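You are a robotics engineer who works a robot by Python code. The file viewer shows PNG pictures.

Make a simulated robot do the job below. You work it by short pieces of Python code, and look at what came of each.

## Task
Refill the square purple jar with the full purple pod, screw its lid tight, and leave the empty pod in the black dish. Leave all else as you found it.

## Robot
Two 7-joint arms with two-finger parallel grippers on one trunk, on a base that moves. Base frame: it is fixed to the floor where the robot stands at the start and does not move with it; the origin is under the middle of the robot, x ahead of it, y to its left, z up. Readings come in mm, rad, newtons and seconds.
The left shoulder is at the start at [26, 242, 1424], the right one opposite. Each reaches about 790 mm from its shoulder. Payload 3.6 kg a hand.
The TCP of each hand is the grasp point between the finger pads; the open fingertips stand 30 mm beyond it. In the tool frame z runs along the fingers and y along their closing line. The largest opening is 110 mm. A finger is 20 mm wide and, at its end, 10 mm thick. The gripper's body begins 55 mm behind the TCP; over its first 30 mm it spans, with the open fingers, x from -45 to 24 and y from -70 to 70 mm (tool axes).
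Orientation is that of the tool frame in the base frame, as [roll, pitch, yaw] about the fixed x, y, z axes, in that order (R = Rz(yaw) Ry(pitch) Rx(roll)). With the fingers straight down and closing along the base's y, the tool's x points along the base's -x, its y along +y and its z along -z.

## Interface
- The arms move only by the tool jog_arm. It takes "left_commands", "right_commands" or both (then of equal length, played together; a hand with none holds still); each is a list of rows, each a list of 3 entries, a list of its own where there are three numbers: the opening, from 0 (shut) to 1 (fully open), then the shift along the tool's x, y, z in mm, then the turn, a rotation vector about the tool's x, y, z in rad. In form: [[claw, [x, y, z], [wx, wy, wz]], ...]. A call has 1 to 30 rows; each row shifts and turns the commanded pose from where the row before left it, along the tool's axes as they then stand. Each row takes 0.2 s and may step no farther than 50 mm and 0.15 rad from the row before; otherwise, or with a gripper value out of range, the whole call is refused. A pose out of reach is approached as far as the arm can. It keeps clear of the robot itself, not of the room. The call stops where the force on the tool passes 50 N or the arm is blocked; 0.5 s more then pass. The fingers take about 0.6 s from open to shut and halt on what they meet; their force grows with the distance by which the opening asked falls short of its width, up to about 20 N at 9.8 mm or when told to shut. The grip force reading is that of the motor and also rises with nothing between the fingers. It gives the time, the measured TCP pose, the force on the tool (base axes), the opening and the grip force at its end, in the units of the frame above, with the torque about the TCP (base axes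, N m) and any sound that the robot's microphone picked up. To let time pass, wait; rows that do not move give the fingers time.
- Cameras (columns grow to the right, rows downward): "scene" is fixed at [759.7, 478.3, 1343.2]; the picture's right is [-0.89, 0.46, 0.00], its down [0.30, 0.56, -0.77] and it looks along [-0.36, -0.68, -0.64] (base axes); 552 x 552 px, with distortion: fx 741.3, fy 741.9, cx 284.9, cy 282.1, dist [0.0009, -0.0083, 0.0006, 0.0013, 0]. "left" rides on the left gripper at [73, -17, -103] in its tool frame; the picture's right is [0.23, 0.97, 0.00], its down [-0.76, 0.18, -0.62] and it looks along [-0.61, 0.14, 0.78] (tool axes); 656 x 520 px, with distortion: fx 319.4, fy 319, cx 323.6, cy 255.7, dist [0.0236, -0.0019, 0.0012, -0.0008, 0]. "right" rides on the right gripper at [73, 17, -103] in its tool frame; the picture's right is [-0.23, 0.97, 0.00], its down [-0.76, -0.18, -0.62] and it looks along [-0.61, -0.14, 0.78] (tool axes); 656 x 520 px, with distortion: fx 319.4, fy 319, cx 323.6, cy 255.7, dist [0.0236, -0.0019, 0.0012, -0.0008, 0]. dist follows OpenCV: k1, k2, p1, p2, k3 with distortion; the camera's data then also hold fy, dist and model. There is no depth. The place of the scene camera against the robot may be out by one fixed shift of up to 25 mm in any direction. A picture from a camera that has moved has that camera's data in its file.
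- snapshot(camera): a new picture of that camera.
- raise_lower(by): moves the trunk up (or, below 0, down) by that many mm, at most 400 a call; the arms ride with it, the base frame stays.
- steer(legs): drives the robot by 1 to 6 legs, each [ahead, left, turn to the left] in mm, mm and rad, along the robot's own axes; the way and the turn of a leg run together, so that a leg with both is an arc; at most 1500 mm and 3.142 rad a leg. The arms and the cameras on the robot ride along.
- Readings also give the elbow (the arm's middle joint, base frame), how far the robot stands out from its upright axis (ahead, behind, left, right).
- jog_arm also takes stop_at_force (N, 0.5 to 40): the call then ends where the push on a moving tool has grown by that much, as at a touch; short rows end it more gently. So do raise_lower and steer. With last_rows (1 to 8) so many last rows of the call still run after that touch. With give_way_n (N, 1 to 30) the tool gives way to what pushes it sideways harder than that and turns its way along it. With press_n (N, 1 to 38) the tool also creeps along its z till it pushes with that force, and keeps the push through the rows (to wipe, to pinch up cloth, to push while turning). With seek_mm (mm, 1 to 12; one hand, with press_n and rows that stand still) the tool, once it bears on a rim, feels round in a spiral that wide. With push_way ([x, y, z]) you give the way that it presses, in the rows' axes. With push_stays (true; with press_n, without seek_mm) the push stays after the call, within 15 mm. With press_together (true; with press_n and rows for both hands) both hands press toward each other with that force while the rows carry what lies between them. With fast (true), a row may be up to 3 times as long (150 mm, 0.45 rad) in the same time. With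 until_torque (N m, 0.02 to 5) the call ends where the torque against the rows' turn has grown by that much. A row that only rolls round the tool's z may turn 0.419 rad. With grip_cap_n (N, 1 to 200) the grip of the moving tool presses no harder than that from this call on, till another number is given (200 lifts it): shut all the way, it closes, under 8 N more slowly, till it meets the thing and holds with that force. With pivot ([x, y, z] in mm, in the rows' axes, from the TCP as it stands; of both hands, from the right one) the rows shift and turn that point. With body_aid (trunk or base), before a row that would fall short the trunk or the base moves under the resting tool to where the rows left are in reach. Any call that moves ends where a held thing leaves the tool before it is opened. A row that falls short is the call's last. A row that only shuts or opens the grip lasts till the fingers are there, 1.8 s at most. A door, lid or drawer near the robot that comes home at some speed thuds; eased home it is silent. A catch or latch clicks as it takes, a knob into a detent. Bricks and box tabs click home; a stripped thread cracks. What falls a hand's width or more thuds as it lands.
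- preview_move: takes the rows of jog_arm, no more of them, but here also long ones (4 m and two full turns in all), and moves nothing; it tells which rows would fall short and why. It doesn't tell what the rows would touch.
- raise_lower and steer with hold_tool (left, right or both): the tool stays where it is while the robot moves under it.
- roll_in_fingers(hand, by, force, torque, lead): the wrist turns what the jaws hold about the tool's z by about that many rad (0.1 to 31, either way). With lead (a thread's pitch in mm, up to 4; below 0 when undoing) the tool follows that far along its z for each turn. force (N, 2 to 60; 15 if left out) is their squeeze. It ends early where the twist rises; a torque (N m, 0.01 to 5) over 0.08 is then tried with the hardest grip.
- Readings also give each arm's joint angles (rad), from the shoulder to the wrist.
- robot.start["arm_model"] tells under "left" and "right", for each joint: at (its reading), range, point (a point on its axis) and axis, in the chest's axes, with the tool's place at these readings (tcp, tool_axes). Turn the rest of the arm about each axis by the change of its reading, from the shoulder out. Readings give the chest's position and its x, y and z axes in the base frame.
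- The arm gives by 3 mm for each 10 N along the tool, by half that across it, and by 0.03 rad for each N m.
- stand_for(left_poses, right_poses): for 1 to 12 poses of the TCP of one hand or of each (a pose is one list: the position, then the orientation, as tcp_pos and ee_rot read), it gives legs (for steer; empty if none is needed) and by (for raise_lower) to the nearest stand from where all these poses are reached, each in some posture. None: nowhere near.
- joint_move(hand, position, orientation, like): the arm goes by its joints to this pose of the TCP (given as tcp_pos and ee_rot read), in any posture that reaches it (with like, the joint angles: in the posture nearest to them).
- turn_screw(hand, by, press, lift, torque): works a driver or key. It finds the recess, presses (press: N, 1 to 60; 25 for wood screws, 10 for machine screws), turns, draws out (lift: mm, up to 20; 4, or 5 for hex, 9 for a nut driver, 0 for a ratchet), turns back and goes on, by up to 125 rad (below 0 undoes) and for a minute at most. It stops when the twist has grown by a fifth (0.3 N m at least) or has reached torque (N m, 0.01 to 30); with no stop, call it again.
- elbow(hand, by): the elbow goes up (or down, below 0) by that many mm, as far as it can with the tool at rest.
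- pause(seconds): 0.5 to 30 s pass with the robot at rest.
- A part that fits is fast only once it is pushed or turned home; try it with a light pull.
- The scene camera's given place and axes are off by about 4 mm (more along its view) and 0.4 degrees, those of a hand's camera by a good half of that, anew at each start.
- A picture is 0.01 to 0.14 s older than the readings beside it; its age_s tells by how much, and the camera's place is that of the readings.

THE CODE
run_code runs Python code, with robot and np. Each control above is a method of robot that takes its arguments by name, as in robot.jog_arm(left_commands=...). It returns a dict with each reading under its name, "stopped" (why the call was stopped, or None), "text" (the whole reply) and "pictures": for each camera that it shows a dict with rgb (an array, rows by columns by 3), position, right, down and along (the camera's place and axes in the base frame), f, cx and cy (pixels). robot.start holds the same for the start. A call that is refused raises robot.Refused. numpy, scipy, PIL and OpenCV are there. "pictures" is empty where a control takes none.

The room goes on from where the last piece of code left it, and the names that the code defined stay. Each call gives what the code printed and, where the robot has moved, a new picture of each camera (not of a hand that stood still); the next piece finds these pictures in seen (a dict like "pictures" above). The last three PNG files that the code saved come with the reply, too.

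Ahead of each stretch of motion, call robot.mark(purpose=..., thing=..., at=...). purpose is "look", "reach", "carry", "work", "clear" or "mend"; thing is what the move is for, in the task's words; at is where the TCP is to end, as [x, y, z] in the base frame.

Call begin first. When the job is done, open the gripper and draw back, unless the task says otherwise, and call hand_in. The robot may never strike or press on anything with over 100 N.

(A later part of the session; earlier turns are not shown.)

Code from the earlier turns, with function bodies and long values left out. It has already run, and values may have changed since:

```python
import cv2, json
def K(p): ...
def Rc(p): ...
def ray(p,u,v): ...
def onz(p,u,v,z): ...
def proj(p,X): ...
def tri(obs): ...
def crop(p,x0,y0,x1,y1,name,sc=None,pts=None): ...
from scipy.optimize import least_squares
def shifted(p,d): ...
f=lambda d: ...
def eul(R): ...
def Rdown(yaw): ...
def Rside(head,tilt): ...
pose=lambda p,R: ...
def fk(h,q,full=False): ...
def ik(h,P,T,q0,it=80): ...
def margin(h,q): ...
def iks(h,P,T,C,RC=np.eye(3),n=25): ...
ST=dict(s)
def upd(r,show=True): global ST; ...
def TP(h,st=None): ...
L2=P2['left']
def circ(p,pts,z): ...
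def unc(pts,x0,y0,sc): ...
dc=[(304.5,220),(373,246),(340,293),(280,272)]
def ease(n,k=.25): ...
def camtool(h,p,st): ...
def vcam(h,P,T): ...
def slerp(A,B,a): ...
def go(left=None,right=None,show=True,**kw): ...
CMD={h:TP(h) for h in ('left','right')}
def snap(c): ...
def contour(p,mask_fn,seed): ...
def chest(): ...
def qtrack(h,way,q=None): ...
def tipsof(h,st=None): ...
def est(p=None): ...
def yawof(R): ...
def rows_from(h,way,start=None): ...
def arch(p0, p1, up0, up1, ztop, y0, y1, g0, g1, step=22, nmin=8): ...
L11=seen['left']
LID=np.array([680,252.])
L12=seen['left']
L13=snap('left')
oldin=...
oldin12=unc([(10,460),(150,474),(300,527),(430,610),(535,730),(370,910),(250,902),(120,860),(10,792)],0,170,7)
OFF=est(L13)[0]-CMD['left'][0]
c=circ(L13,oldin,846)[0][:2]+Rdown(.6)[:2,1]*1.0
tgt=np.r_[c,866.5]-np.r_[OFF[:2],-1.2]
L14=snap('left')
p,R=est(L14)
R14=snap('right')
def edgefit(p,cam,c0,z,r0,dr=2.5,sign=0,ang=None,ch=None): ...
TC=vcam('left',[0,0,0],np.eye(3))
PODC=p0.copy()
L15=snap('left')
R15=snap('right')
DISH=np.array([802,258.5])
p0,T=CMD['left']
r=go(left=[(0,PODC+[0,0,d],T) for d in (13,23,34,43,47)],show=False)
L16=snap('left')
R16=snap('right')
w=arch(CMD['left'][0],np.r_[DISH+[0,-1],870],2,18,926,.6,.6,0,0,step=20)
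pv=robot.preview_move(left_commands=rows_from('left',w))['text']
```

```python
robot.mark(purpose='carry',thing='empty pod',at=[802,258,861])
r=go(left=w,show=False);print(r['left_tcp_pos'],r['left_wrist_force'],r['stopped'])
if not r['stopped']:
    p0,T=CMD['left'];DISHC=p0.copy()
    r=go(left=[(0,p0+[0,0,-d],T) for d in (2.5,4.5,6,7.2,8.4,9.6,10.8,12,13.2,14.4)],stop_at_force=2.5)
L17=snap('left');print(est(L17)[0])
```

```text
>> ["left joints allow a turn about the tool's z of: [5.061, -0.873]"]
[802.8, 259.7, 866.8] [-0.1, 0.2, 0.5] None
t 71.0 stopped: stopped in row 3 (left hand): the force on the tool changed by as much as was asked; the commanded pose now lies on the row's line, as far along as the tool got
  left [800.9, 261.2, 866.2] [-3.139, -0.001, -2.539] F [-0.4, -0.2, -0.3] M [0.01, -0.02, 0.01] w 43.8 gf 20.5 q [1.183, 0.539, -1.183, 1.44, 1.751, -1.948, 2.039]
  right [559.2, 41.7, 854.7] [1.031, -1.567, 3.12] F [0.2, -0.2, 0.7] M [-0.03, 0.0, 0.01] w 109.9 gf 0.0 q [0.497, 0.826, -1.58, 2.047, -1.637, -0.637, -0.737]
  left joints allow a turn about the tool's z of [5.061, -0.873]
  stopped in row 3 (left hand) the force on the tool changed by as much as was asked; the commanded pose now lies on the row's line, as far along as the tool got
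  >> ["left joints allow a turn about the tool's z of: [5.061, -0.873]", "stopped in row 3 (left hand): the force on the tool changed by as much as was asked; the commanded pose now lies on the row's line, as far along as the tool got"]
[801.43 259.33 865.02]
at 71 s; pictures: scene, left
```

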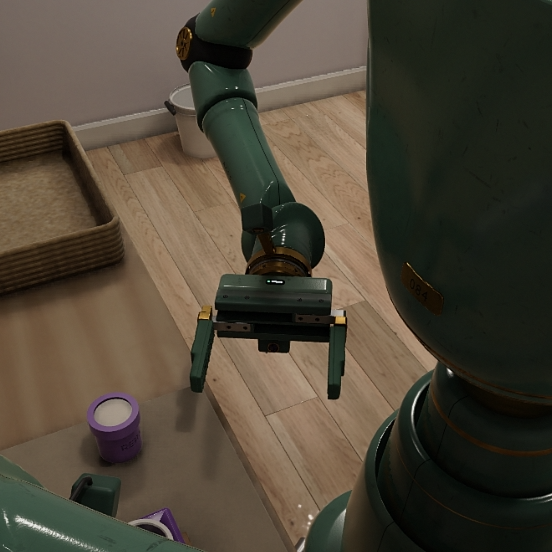

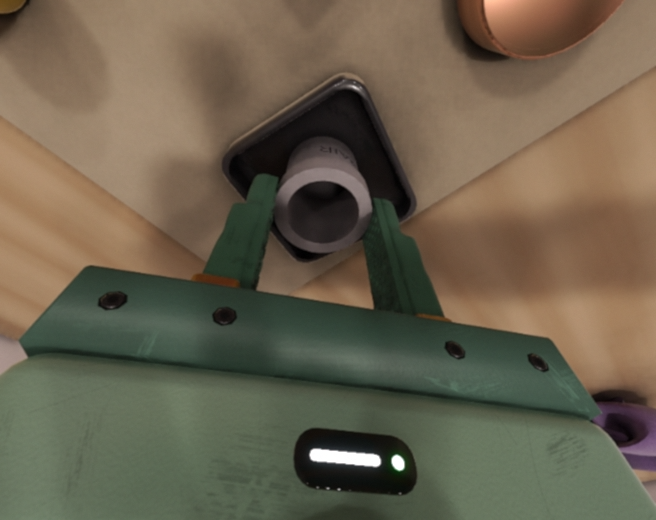

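```python
pc=np.r_[DISHC[:2],867.];CMD['left']=(pc,Rdown(.6))
w=[(.6,pc,Rdown(.6))]+arch(pc,[699.5,15.5,882],18,3,915,.6,.6,.6,.6,step=28)
print(np.array([x[1] for x in w]),qtrack('left',w))
pv=robot.preview_move(left_commands=rows_from('left',w))['text'];print(pv)
if pv.startswith('every row'):
    robot.mark(purpose='clear',thing='empty pod',at=[802,259,885])
    r=go(left=w[:1],show=False)
    robot.mark(purpose='reach',thing='full purple pod',at=[699,17,859])
    r=go(left=w[1:])
    L18=snap('left');p,R=est(L18);print(p,R[:,2]*1000,yawof(R))
    crop(L18,245,100,405,260,'a.png',6)
```

```text
[[802.   257.5  867.  ]
 [802.   257.5  879.68]
 [797.5  246.89 894.93]
 [786.13 220.03 901.82]
 [773.19 189.47 905.46]
 [760.18 158.77 907.16]
 [747.16 128.04 907.45]
 [734.15  97.31 906.41]
 [721.17  66.67 903.77]
 [709.61  39.37 899.09]
 [701.75  20.82 892.23]
 [699.5   15.5  882.  ]] [ 1.27  0.03 -1.42  1.46  1.78 -2.02  2.65]
every row is in reach
  >> ['left_mean force: [0.3, 0.25, 0.03]', 'right_mean force: [-0.34, 0.39, 0.08]', "left joints allow a turn about the tool's z of: [5.061, -0.873]"]
t 74.4 stopped: None
  left [700.0, 19.2, 879.5] [-3.139, -0.001, -2.539] F [-0.6, 0.9, -1.2] M [0.02, 0.0, 0.01] w 65.9 gf 0.0 q [1.276, 0.044, -1.429, 1.475, 1.789, -2.004, 2.646]
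  right [559.2, 41.6, 854.7] [1.017, -1.567, 3.139] F [-0.7, -0.1, 0.1] M [0.01, 0.02, -0.01] w 109.9 gf 0.0 q [0.497, 0.826, -1.58, 2.047, -1.637, -0.637, -0.737]
  left joints allow a turn about the tool's z of [5.76, -0.349]
  >> ["left joints allow a turn about the tool's z of: [5.76, -0.349]"]
[698.62  18.47 880.49] [  -0.62   -5.03 -999.99] 0.6047425595163175
at 74 s; pictures: scene, left, a.png
```

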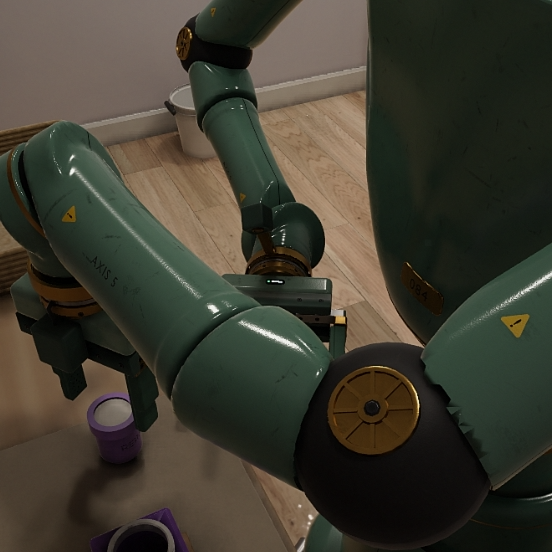

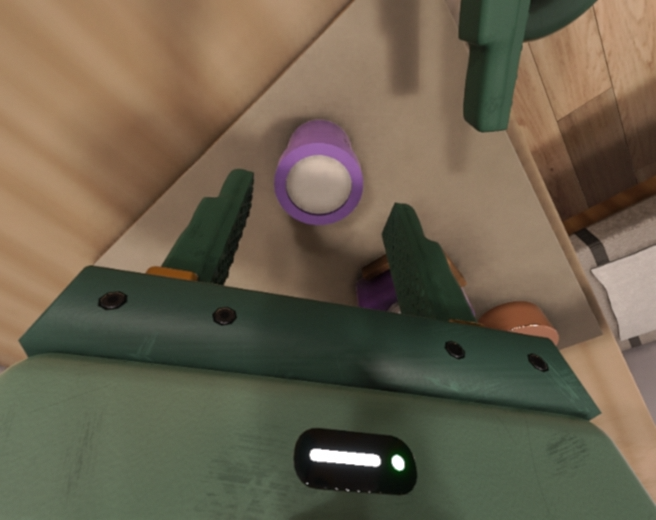

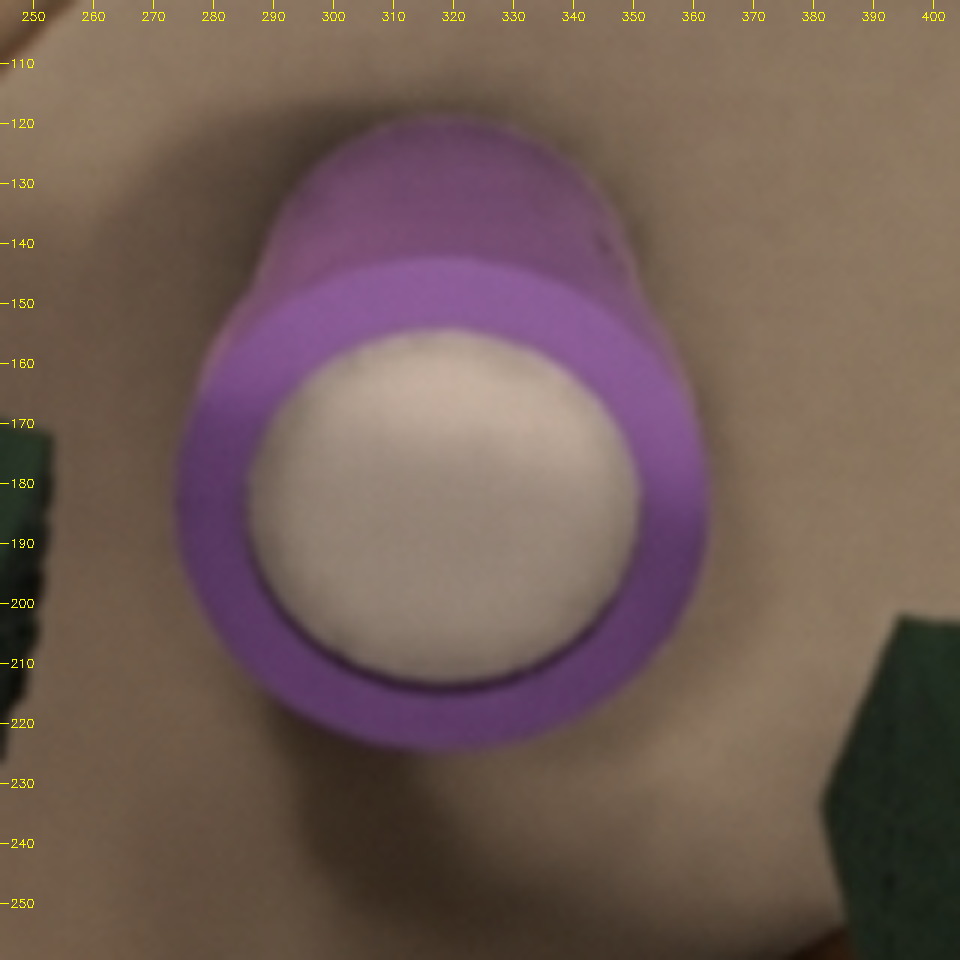

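```python
newo=unc([(174,505),(200,400),(280,305),(360,268),(440,257),(540,273),(630,335),(690,415),(710,505),(685,610),(620,692),(530,740),(440,751),(340,735),(250,675),(192,590)],245,100,6)
for z in (39,41,43): print('new',z,circ(TC,newo,z))
for z in (20.5,): print('old outer',edgefit(L17,TC,[0,-.6],z,22,2,-1,ang=np.r_[np.linspace(-1,1,15),np.linspace(2.3,4,15)]),'inner',edgefit(L17,TC,[0,-.6],z,16.1,2,1))
crop(L17,245,120,405,280,'a.png',6)
R18=snap('right');crop(R18,280,40,656,260,'b.png',3)
```

```text
new 39 (array([ 3.56, -3.5 , 21.63]), np.float64(0.25))
new 41 (array([ 2.59, -3.31, 21.93]), np.float64(0.26))
new 43 (array([ 1.61, -3.12, 22.24]), np.float64(0.26))
old outer (array([ 0.29, -0.54, 21.97]), np.float64(0.07)) inner (array([ 0.37, -0.65, 16.06]), np.float64(0.06))
at 74 s; pictures: a.png, b.png
```

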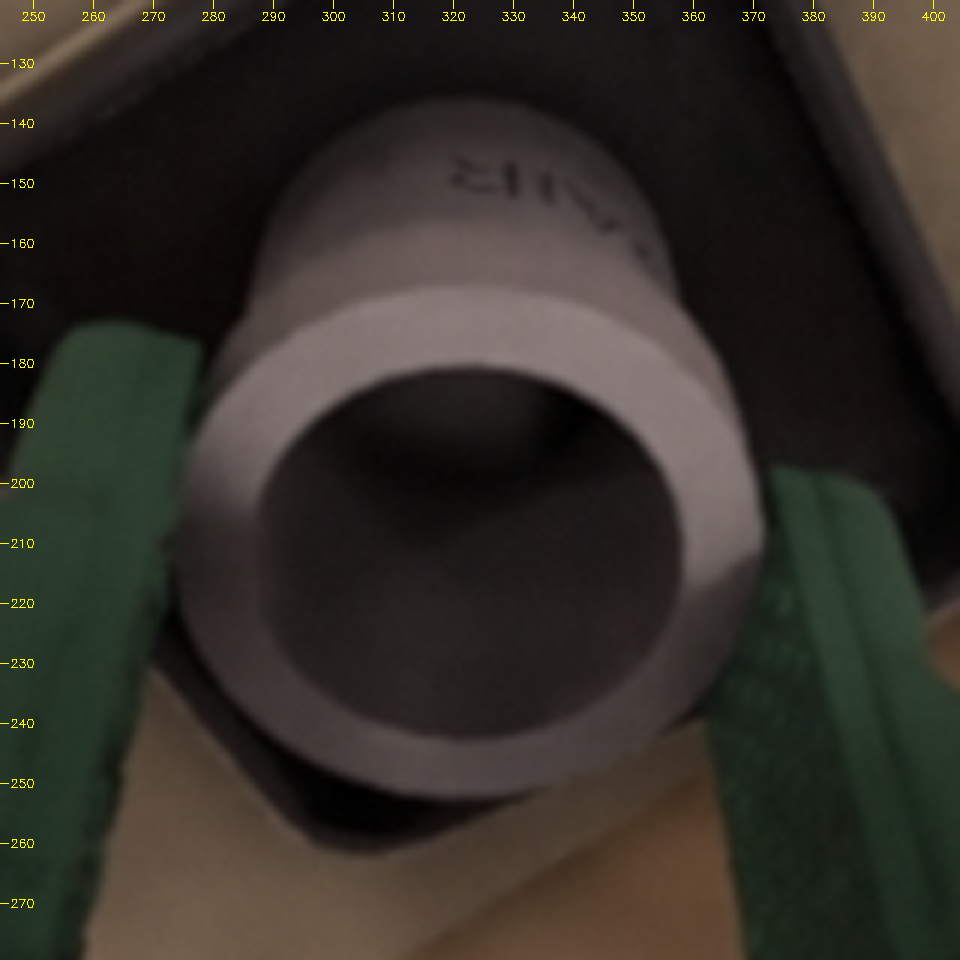

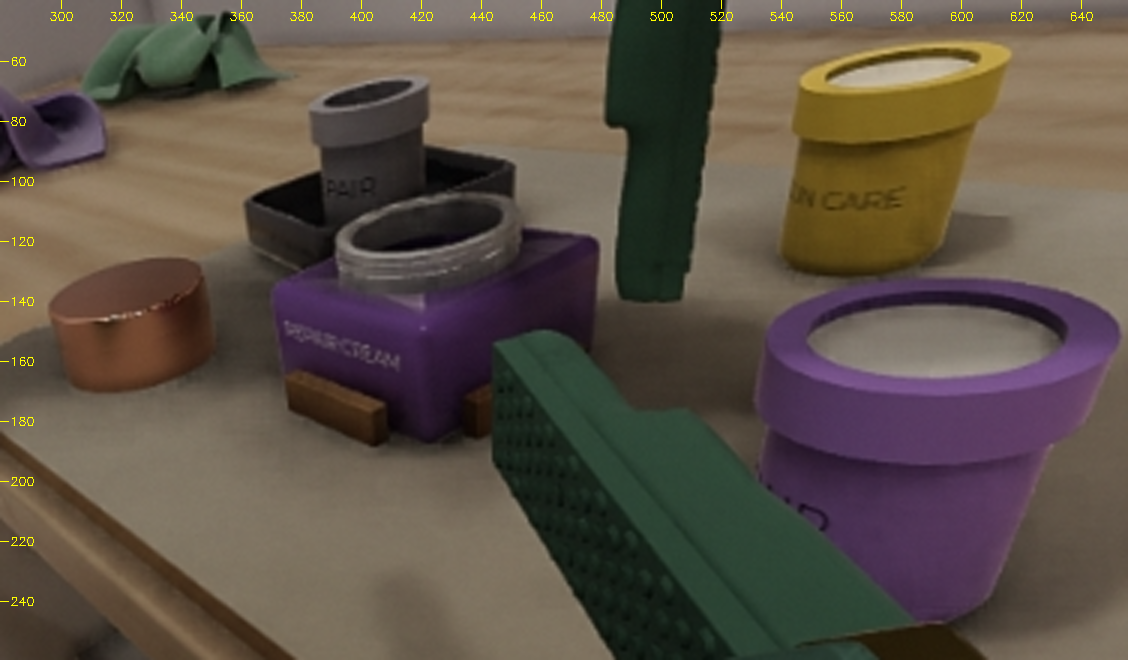

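```python
p0,T=CMD['left'];d=T@np.array([2.15,-2.7,20.8]);tgt=p0+d
r=go(left=[(.6-.08*a,p0+d*[min(1,1.6*a),min(1,1.6*a),a],T) for a in (.35,.75,1)]+[(0,tgt,T)]*2)
L19=snap('left');print(est(L19)[0])
angs=np.r_[np.linspace(-1,1,15),np.linspace(2.3,4,15)]
crop(L19,245,120,405,280,'a.png',6,pts=proj(TC,[[.29+21.97*np.cos(a),-.54+21.97*np.sin(a),20.5] for a in np.linspace(0,6.28,30)]))
```

```text
t 76.0 stopped: None
  left [699.2, 16.4, 860.6] [-3.139, -0.003, -2.539] F [-0.3, -1.5, 1.6] M [-0.02, -0.12, -0.01] w 43.9 gf 20.3 q [1.236, 0.028, -1.438, 1.433, 1.728, -1.963, 2.604]
  right [559.3, 41.6, 854.6] [1.04, -1.568, 3.114] F [0.6, -0.7, -0.3] M [0.04, 0.03, -0.02] w 109.9 gf 0.1 q [0.497, 0.826, -1.58, 2.047, -1.637, -0.637, -0.737]
  left_mean force [0.08, -0.46, 0.82]
  right_mean force [0.01, 0.04, 0.01]
  left joints allow a turn about the tool's z of [5.585, -0.349]
  >> ['left_mean force: [0.08, -0.46, 0.82]', 'right_mean force: [0.01, 0.04, 0.01]', "left joints allow a turn about the tool's z of: [5.585, -0.349]"]
[698.61  14.86 860.52]
at 76 s; pictures: scene, left, a.png
```

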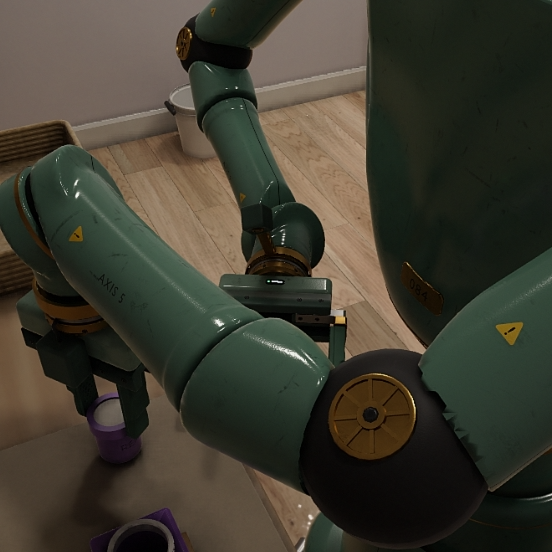

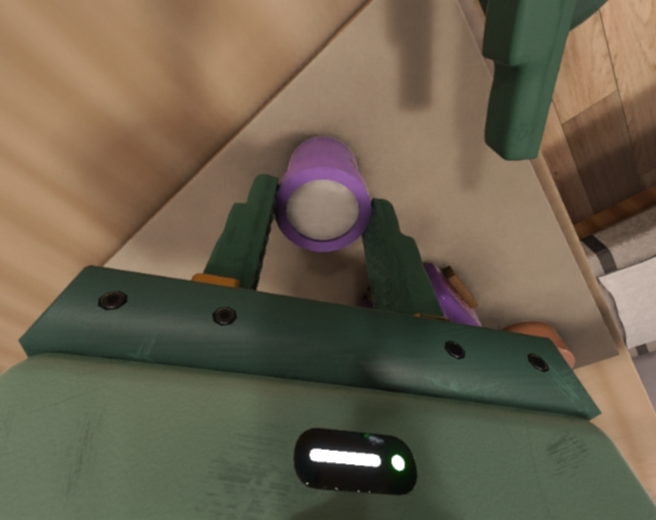

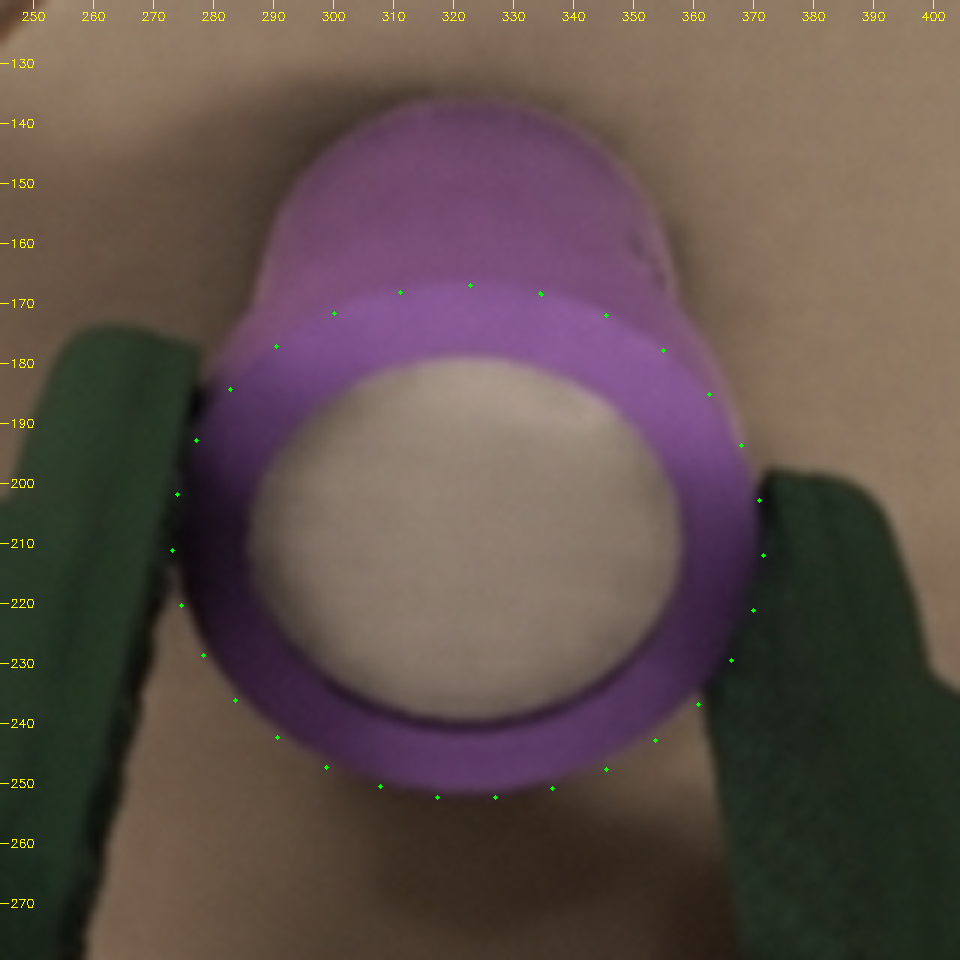

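```python
robot.mark(purpose='carry',thing='full purple pod',at=[721.3,150,867])
w=arch(CMD['left'][0],PODC+[0,0,45],25,2,935,.6,.6,0,0,step=18)
print(np.array([x[1] for x in w]))
r=go(left=w)
L20=snap('left');R20=snap('right');print(est(L20)[0])
crop(np.hstack([R16['rgb'][10:170,350:500],R20['rgb'][10:170,350:500]]),0,0,300,160,'a.png',4)
crop(np.hstack([L16['rgb'][90:230,255:395],L20['rgb'][90:230,255:395]]),0,0,280,140,'b.png',5)
```

```text
[[699.25  12.06 869.22]
 [699.25  12.06 882.73]
 [700.03  16.73 900.71]
 [702.72  32.81 913.83]
 [705.97  52.26 921.26]
 [709.37  72.66 925.44]
 [712.84  93.39 927.33]
 [716.32 114.21 927.09]
 [719.41 132.75 924.51]
 [721.47 145.07 919.61]
 [721.98 148.11 912.7 ]]
t 78.7 stopped: None
  left [722.7, 149.7, 910.7] [-3.14, -0.007, -2.54] F [-0.1, 0.1, -1.4] M [0.0, -0.02, -0.01] w 43.9 gf 20.2 q [1.304, 0.426, -1.346, 1.749, 1.915, -2.065, 2.557]
  right [559.3, 41.6, 854.7] [1.056, -1.567, 3.094] F [0.8, 0.5, -0.7] M [-0.04, -0.03, 0.04] w 109.9 gf 0.0 q [0.496, 0.827, -1.58, 2.051, -1.634, -0.635, -0.74]
  left joints allow a turn about the tool's z of [5.76, -0.524]
  >> ["left joints allow a turn about the tool's z of: [5.76, -0.524]"]
[721.3  149.75 910.17]
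at 79 s; pictures: scene, left, a.png, b.png
```

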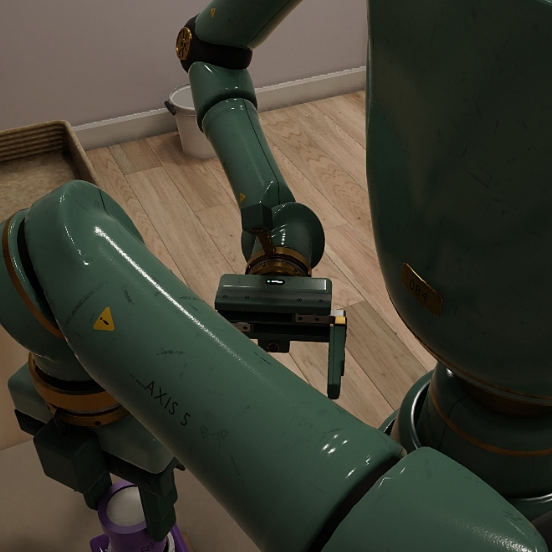

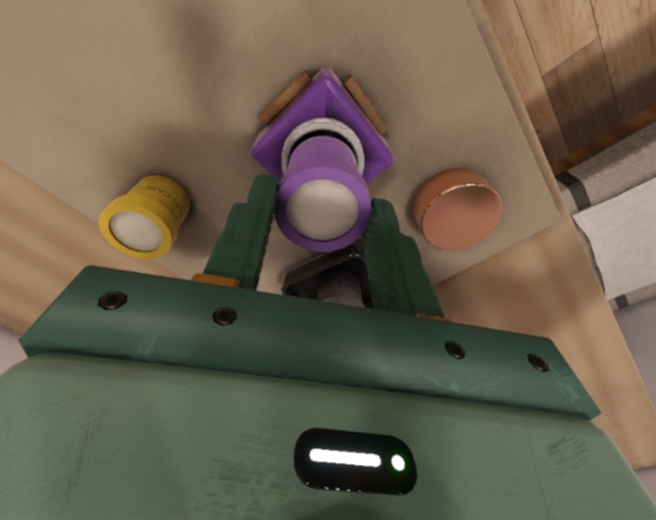

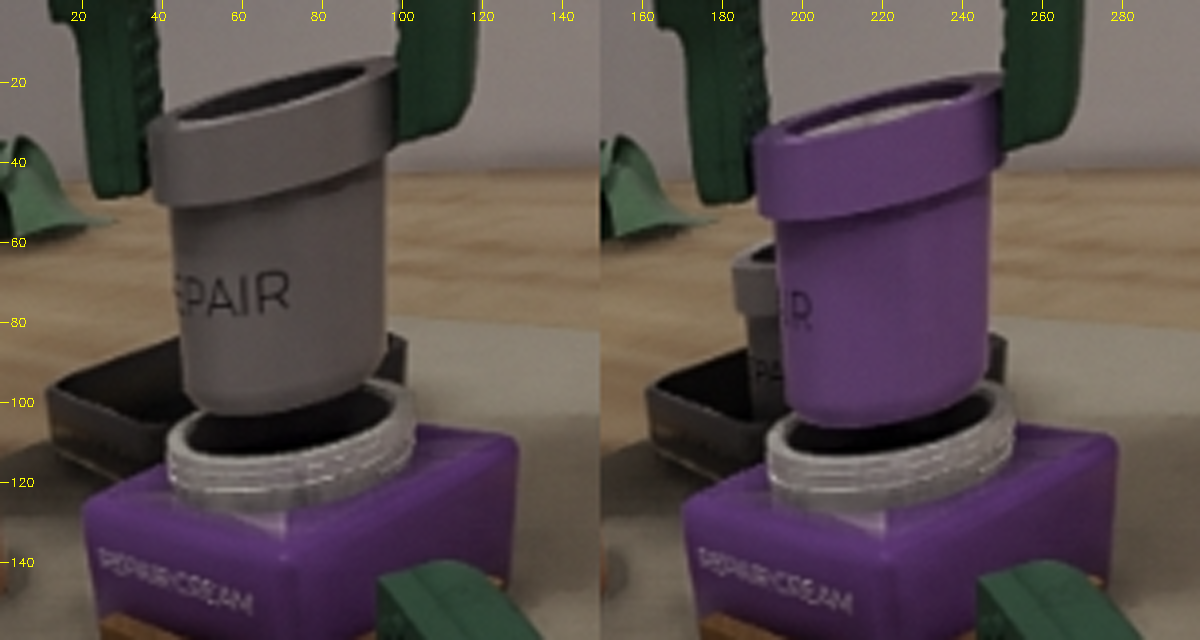

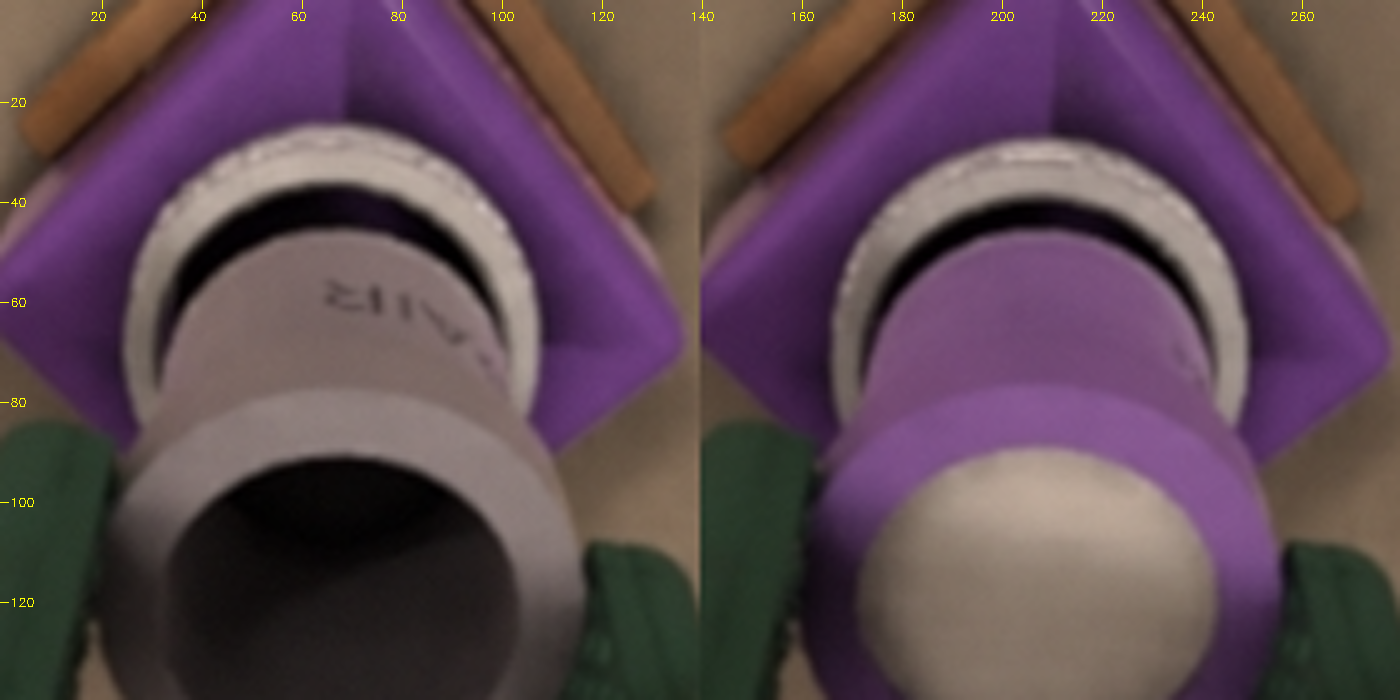

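```python
T=Rdown(.6)
r=go(left=[(0,PODC+[0,0,d],T) for d in (42,38.5,35,30,25,20,15,10,6,3.5,2,.8,-.4,-1.6,-2.8)],stop_at_force=4)
R21=snap('right');print(est()[0])
crop(np.hstack([R14['rgb'][60:170,360:490],R21['rgb'][60:170,360:490]]),0,0,260,110,'a.png',5)
```

```text
t 81.6 stopped: stopped in row 12 (left hand): the force on the tool changed by as much as was asked; the commanded pose now lies on the row's line, as far along as the tool got
  left [722.3, 150.4, 868.8] [-3.14, -0.007, -2.54] F [-1.4, -0.3, 0.2] M [-0.01, -0.01, 0.01] w 43.9 gf 19.9 q [1.194, 0.408, -1.328, 1.696, 1.778, -2.016, 2.478]
  right [559.2, 41.7, 854.7] [1.031, -1.567, 3.121] F [0.5, -0.3, 0.0] M [0.01, 0.0, 0.0] w 109.9 gf 0.1 q [0.497, 0.826, -1.58, 2.047, -1.637, -0.637, -0.737]
  left joints allow a turn about the tool's z of [5.585, -0.524]
  stopped in row 12 (left hand) the force on the tool changed by as much as was asked; the commanded pose now lies on the row's line, as far along as the tool got
  >> ["left joints allow a turn about the tool's z of: [5.585, -0.524]", "stopped in row 12 (left hand): the force on the tool changed by as much as was asked; the commanded pose now lies on the row's line, as far along as the tool got"]
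[721.33 150.24 868.73]
at 82 s; pictures: scene, left, a.png
```

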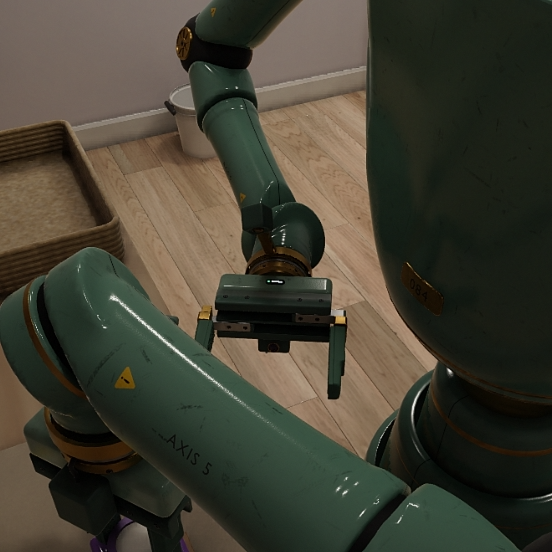

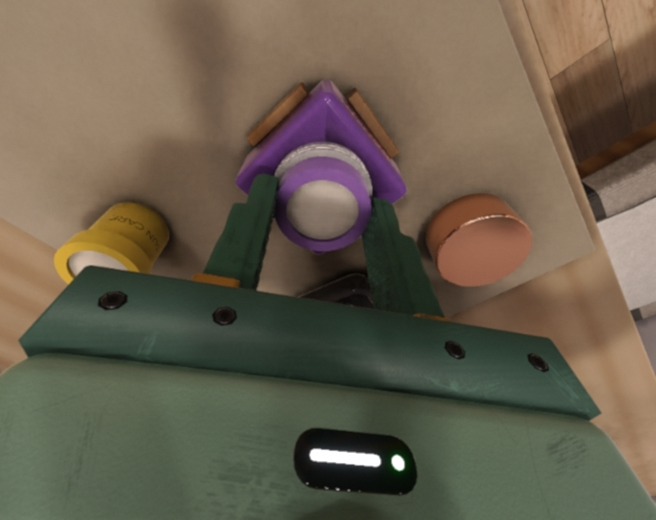

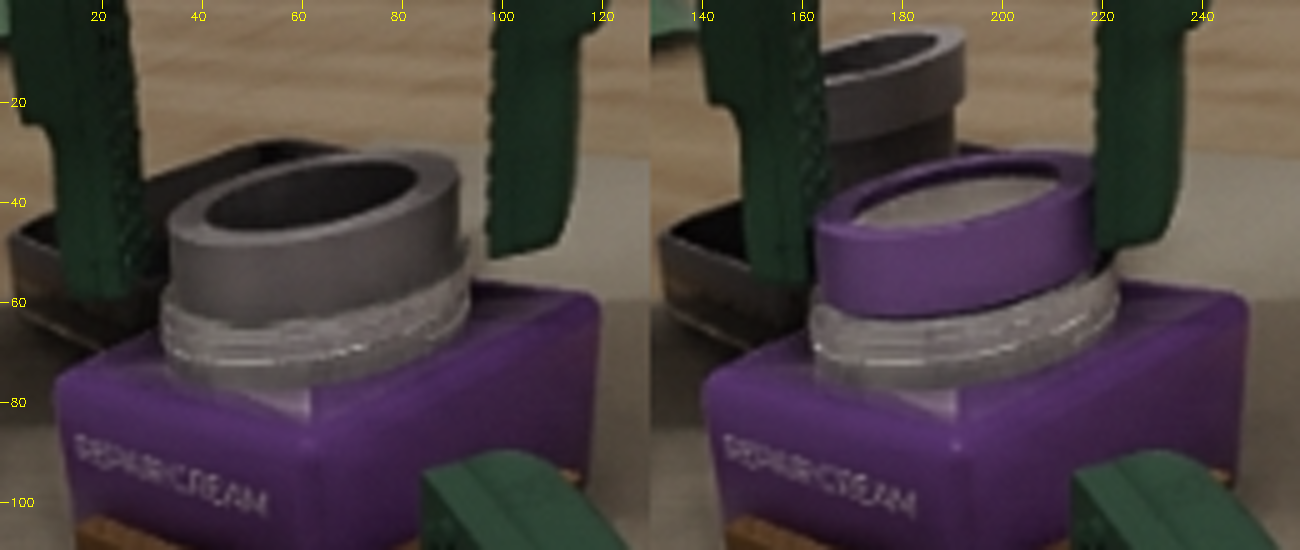

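```python
pc=PODC+[0,0,1.7];CMD['left']=(pc,T)
w=[(.6,pc,T)]+arch(pc,np.r_[LID,852],16,12,905,.6,.7,.6,.7,step=20)
print(np.array([x[1] for x in w]),qtrack('left',w))
robot.mark(purpose='clear',thing='full purple pod',at=[721.3,150,886])
r=go(left=w[:1],show=False)
R22=snap('right')
crop(np.hstack([R14['rgb'][60:170,360:490],R22['rgb'][60:170,360:490]]),0,0,260,110,'a.png',5)
robot.mark(purpose='reach',thing='lid of the square purple jar',at=[680,253.5,827])
r=go(left=w[1:])
L23=snap('left');print(est(L23)[0])
crop(L23,240,100,410,270,'b.png',6)
```

```text
[[721.98 148.11 869.4 ]
 [721.98 148.11 880.02]
 [718.22 157.42 894.11]
 [709.08 180.04 898.01]
 [699.81 202.98 897.09]
 [690.73 225.44 891.99]
 [682.68 245.37 880.09]
 [680.   252.   862.62]
 [680.   252.   852.  ]] [ 1.07  0.74 -1.29  1.96  1.71 -1.93  2.47]
  >> ['left_mean force: [-0.49, -0.45, 0.49]', 'right_mean force: [-0.15, -0.04, 0.09]', "left joints allow a turn about the tool's z of: [5.585, -0.524]"]
t 84.9 stopped: None
  left [681.1, 252.5, 851.6] [-3.14, -0.004, -2.435] F [0.3, 0.1, 0.6] M [0.01, 0.02, 0.02] w 75.6 gf 0.0 q [1.072, 0.754, -1.288, 1.965, 1.709, -1.922, 2.463]
  right [559.2, 41.7, 854.7] [1.109, -1.566, 3.041] F [-0.7, -0.3, -0.1] M [-0.02, 0.0, 0.01] w 109.9 gf 0.0 q [0.496, 0.826, -1.58, 2.047, -1.637, -0.637, -0.737]
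  left joints allow a turn about the tool's z of [5.585, -0.524]
  >> ["left joints allow a turn about the tool's z of: [5.585, -0.524]"]
[679.34 253.24 850.18]
at 85 s; pictures: scene, right, left, a.png, b.png
```

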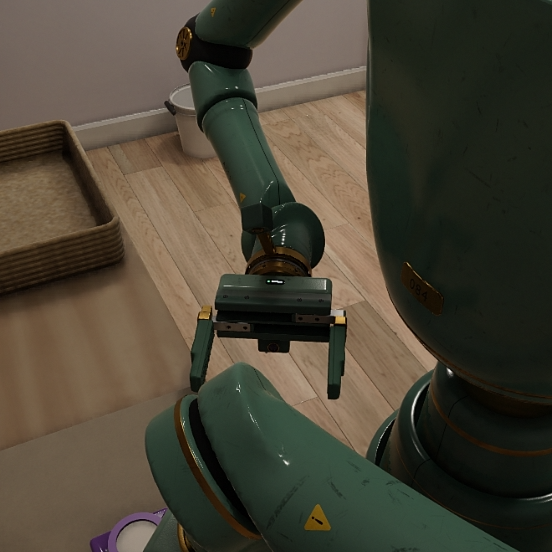

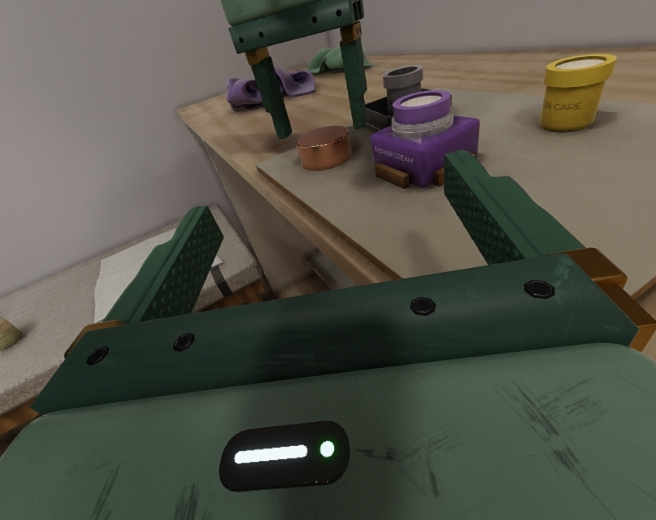

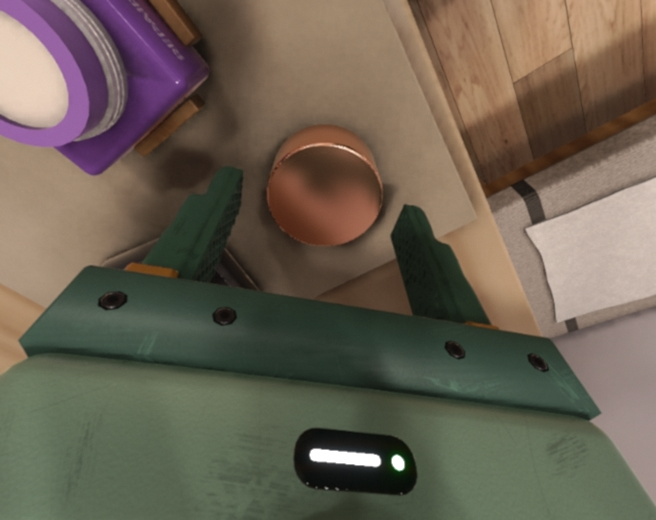

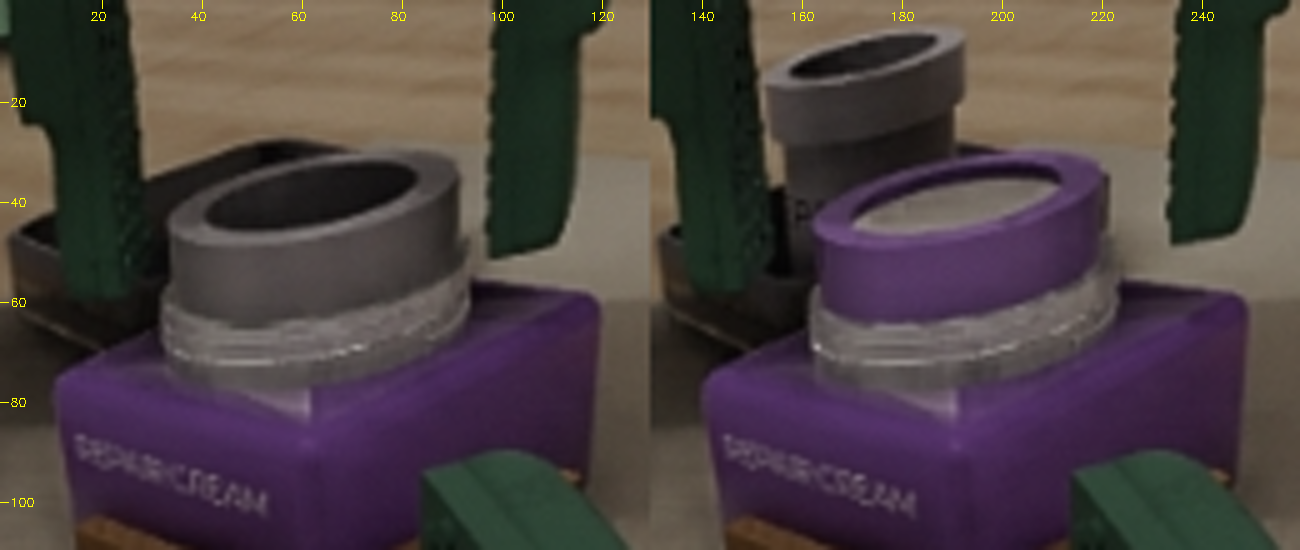

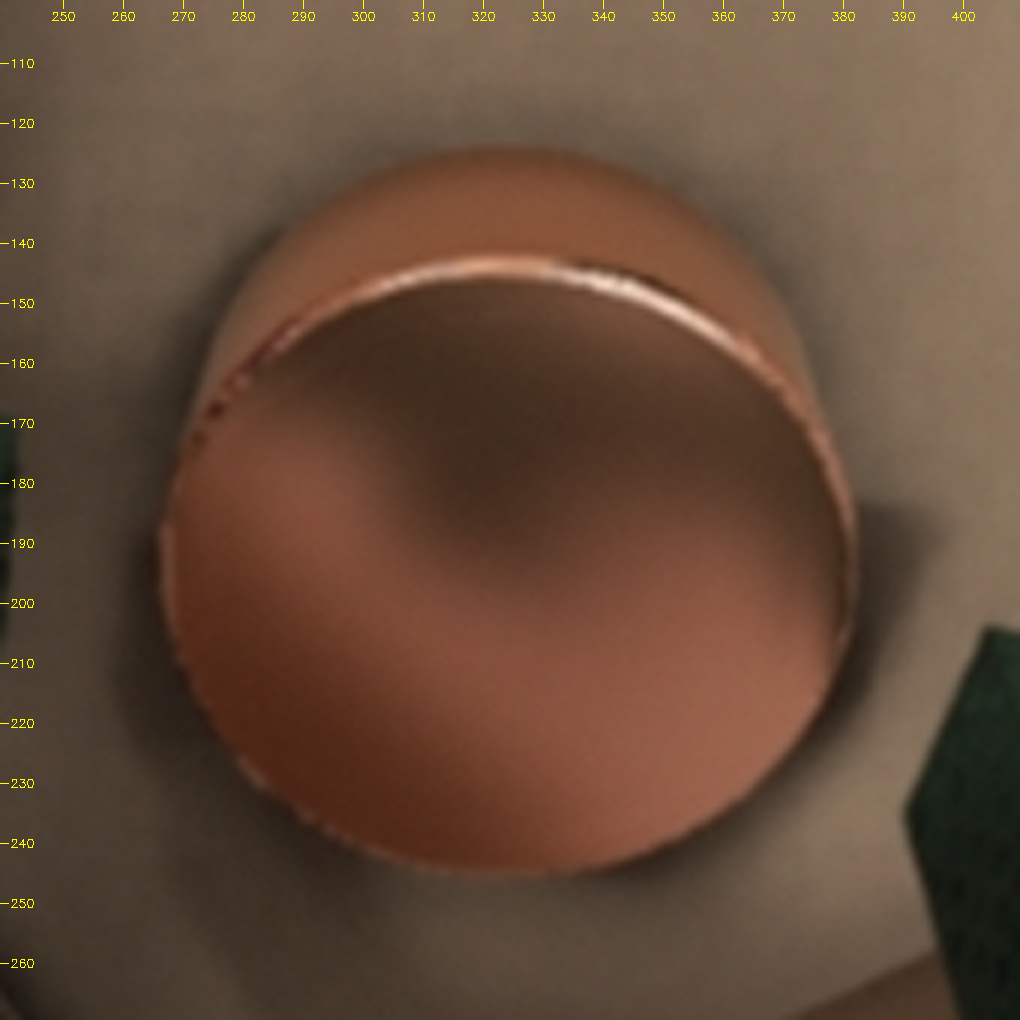

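```python
lid23=unc([(159,560),(185,445),(260,340),(380,274),(500,256),(630,274),(740,335),(825,440),(859,565),(830,690),(750,795),(630,860),(500,878),(380,857),(260,793),(185,680)],240,100,6)
for z in (33,35,37): print(z,circ(TC,lid23,z))
zs=np.linspace(28,42,29);fits=[circ(TC,lid23,z)[0] for z in zs];k=int(np.argmin([abs(f[2]-27.8) for f in fits]));print(zs[k],fits[k])
dt=np.array([fits[k][0]-0,fits[k][1]+.6,zs[k]-12]);print(dt)
if abs(dt[2]-23.5)<2.5 and np.abs(dt[:2]).max()<3:
    p0,T=CMD['left'];d=T@dt;tgt=p0+d
    r=go(left=[(.7-.07*a,p0+d*[min(1,1.6*a),min(1,1.6*a),a],T) for a in (.35,.75,1)]+[(0,tgt,T)]*2)
    L24=snap('left');print(est(L24)[0],tgt)
    crop(L24,235,125,415,290,'a.png',6,pts=proj(TC,[[27.8*np.cos(a),-.6+27.8*np.sin(a),12] for a in np.linspace(0,6.28,30)]))
```

```text
33 (array([ 0.7 ,  0.11, 27.64]), np.float64(0.36))
35 (array([-0.36,  0.36, 28.04]), np.float64(0.37))
37 (array([-1.43,  0.61, 28.45]), np.float64(0.37))
34.0 [ 0.17  0.23 27.84]
[ 0.17  0.83 22.  ]
t 86.6 stopped: None
  left [678.8, 254.1, 828.4] [-3.14, -0.004, -2.435] F [-0.8, -0.9, 0.6] M [0.05, 0.06, 0.02] w 56.9 gf 19.8 q [1.025, 0.74, -1.292, 1.927, 1.639, -1.873, 2.417]
  right [559.2, 41.7, 854.7] [1.059, -1.567, 3.094] F [0.6, 0.5, 0.4] M [-0.01, 0.0, -0.02] w 109.9 gf 0.1 q [0.497, 0.826, -1.58, 2.047, -1.637, -0.637, -0.737]
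  left_mean force [-0.45, 0.68, 0.83]
  right_mean force [-0.11, 0.23, 0.1]
  left joints allow a turn about the tool's z of [5.411, -0.524]
  >> ['left_mean force: [-0.45, 0.68, 0.83]', 'right_mean force: [-0.11, 0.23, 0.1]', "left joints allow a turn about the tool's z of: [5.411, -0.524]"]
[680.27 252.84 828.85] [679.33 252.53 830.  ]
at 87 s; pictures: scene, right, left, a.png
```

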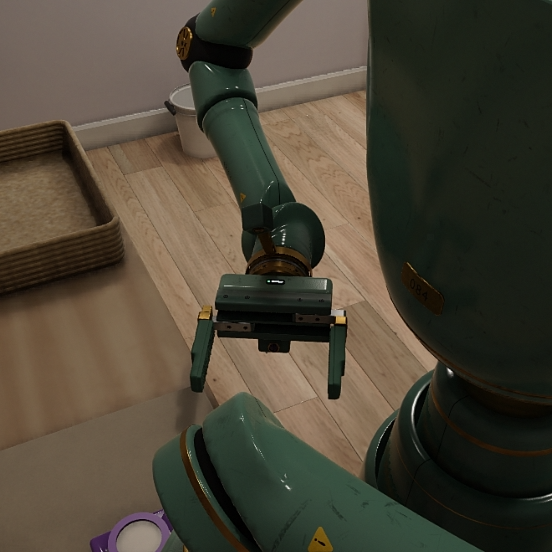

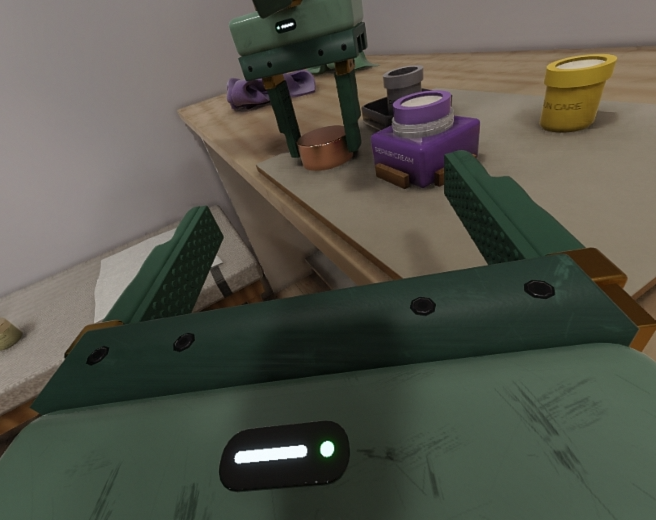

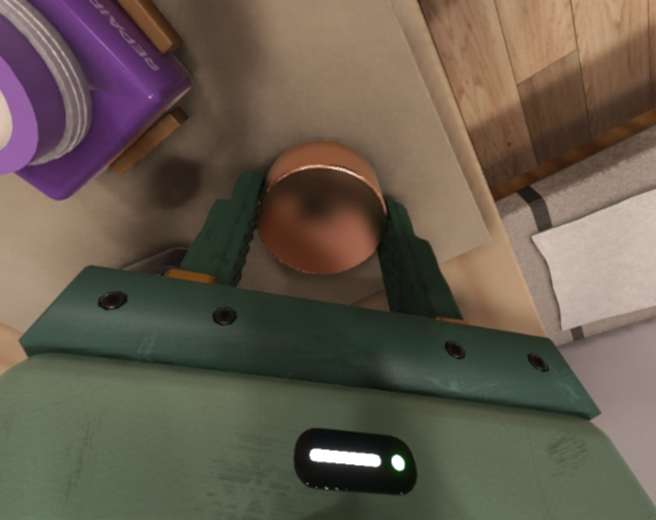

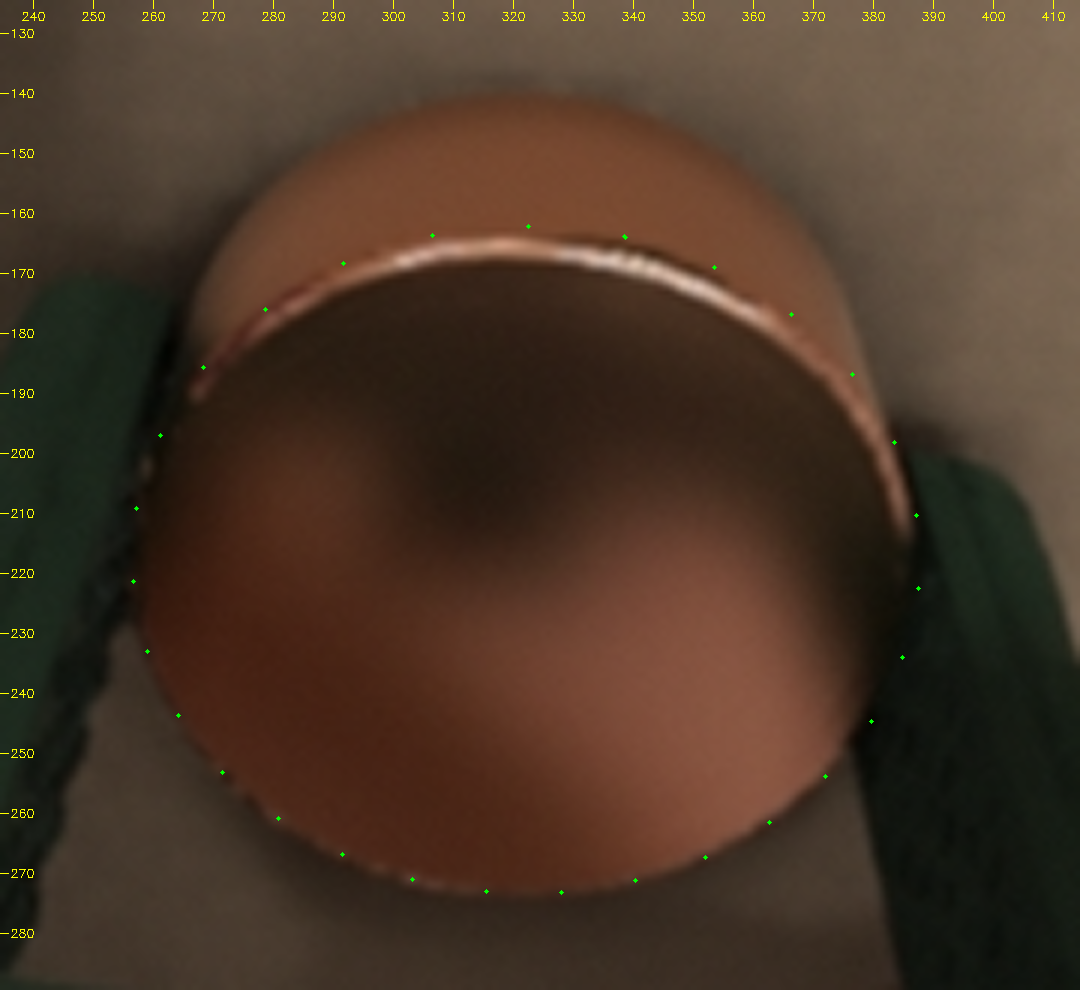

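```python
JC=np.array([721.5,147.7])
robot.mark(purpose='carry',thing='lid of the square purple jar',at=[721.2,149.7,870])
w=arch(CMD['left'][0],np.r_[JC,893],42,3,918,.7,.85,0,0,step=18)
print(np.array([x[1] for x in w]),qtrack('left',w))
r=go(left=w)
L25=snap('left');R25=snap('right');print(est(L25)[0])
crop(R25,350,30,500,170,'a.png',7)
crop(L25,235,80,415,220,'b.png',6)
```

```text
[[679.33 252.53 837.77]
 [679.33 252.53 850.85]
 [679.33 252.53 869.25]
 [681.49 247.16 888.37]
 [687.55 232.11 900.54]
 [694.77 214.16 907.02]
 [702.32 195.39 909.95]
 [709.94 176.43 909.92]
 [716.69 159.66 906.74]
 [720.88 149.24 900.38]
 [721.5  147.7  893.  ]] [ 1.27  0.41 -1.36  1.72  1.85 -2.03  2.77]
t 89.4 stopped: None
  left [721.7, 148.7, 891.6] [-3.139, -0.003, -2.294] F [1.2, -0.4, 0.1] M [0.02, 0.01, 0.04] w 56.9 gf 20.3 q [1.272, 0.424, -1.367, 1.73, 1.85, -2.012, 2.763]
  right [559.3, 41.6, 854.7] [1.049, -1.566, 3.106] F [0.0, -1.5, -0.6] M [0.01, 0.03, -0.01] w 109.9 gf 0.1 q [0.497, 0.827, -1.58, 2.049, -1.635, -0.637, -0.738]
  left joints allow a turn about the tool's z of [5.934, -0.175]
  >> ["left joints allow a turn about the tool's z of: [5.934, -0.175]"]
[721.5  149.3  891.77]
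at 89 s; pictures: scene, left, a.png, b.png
```

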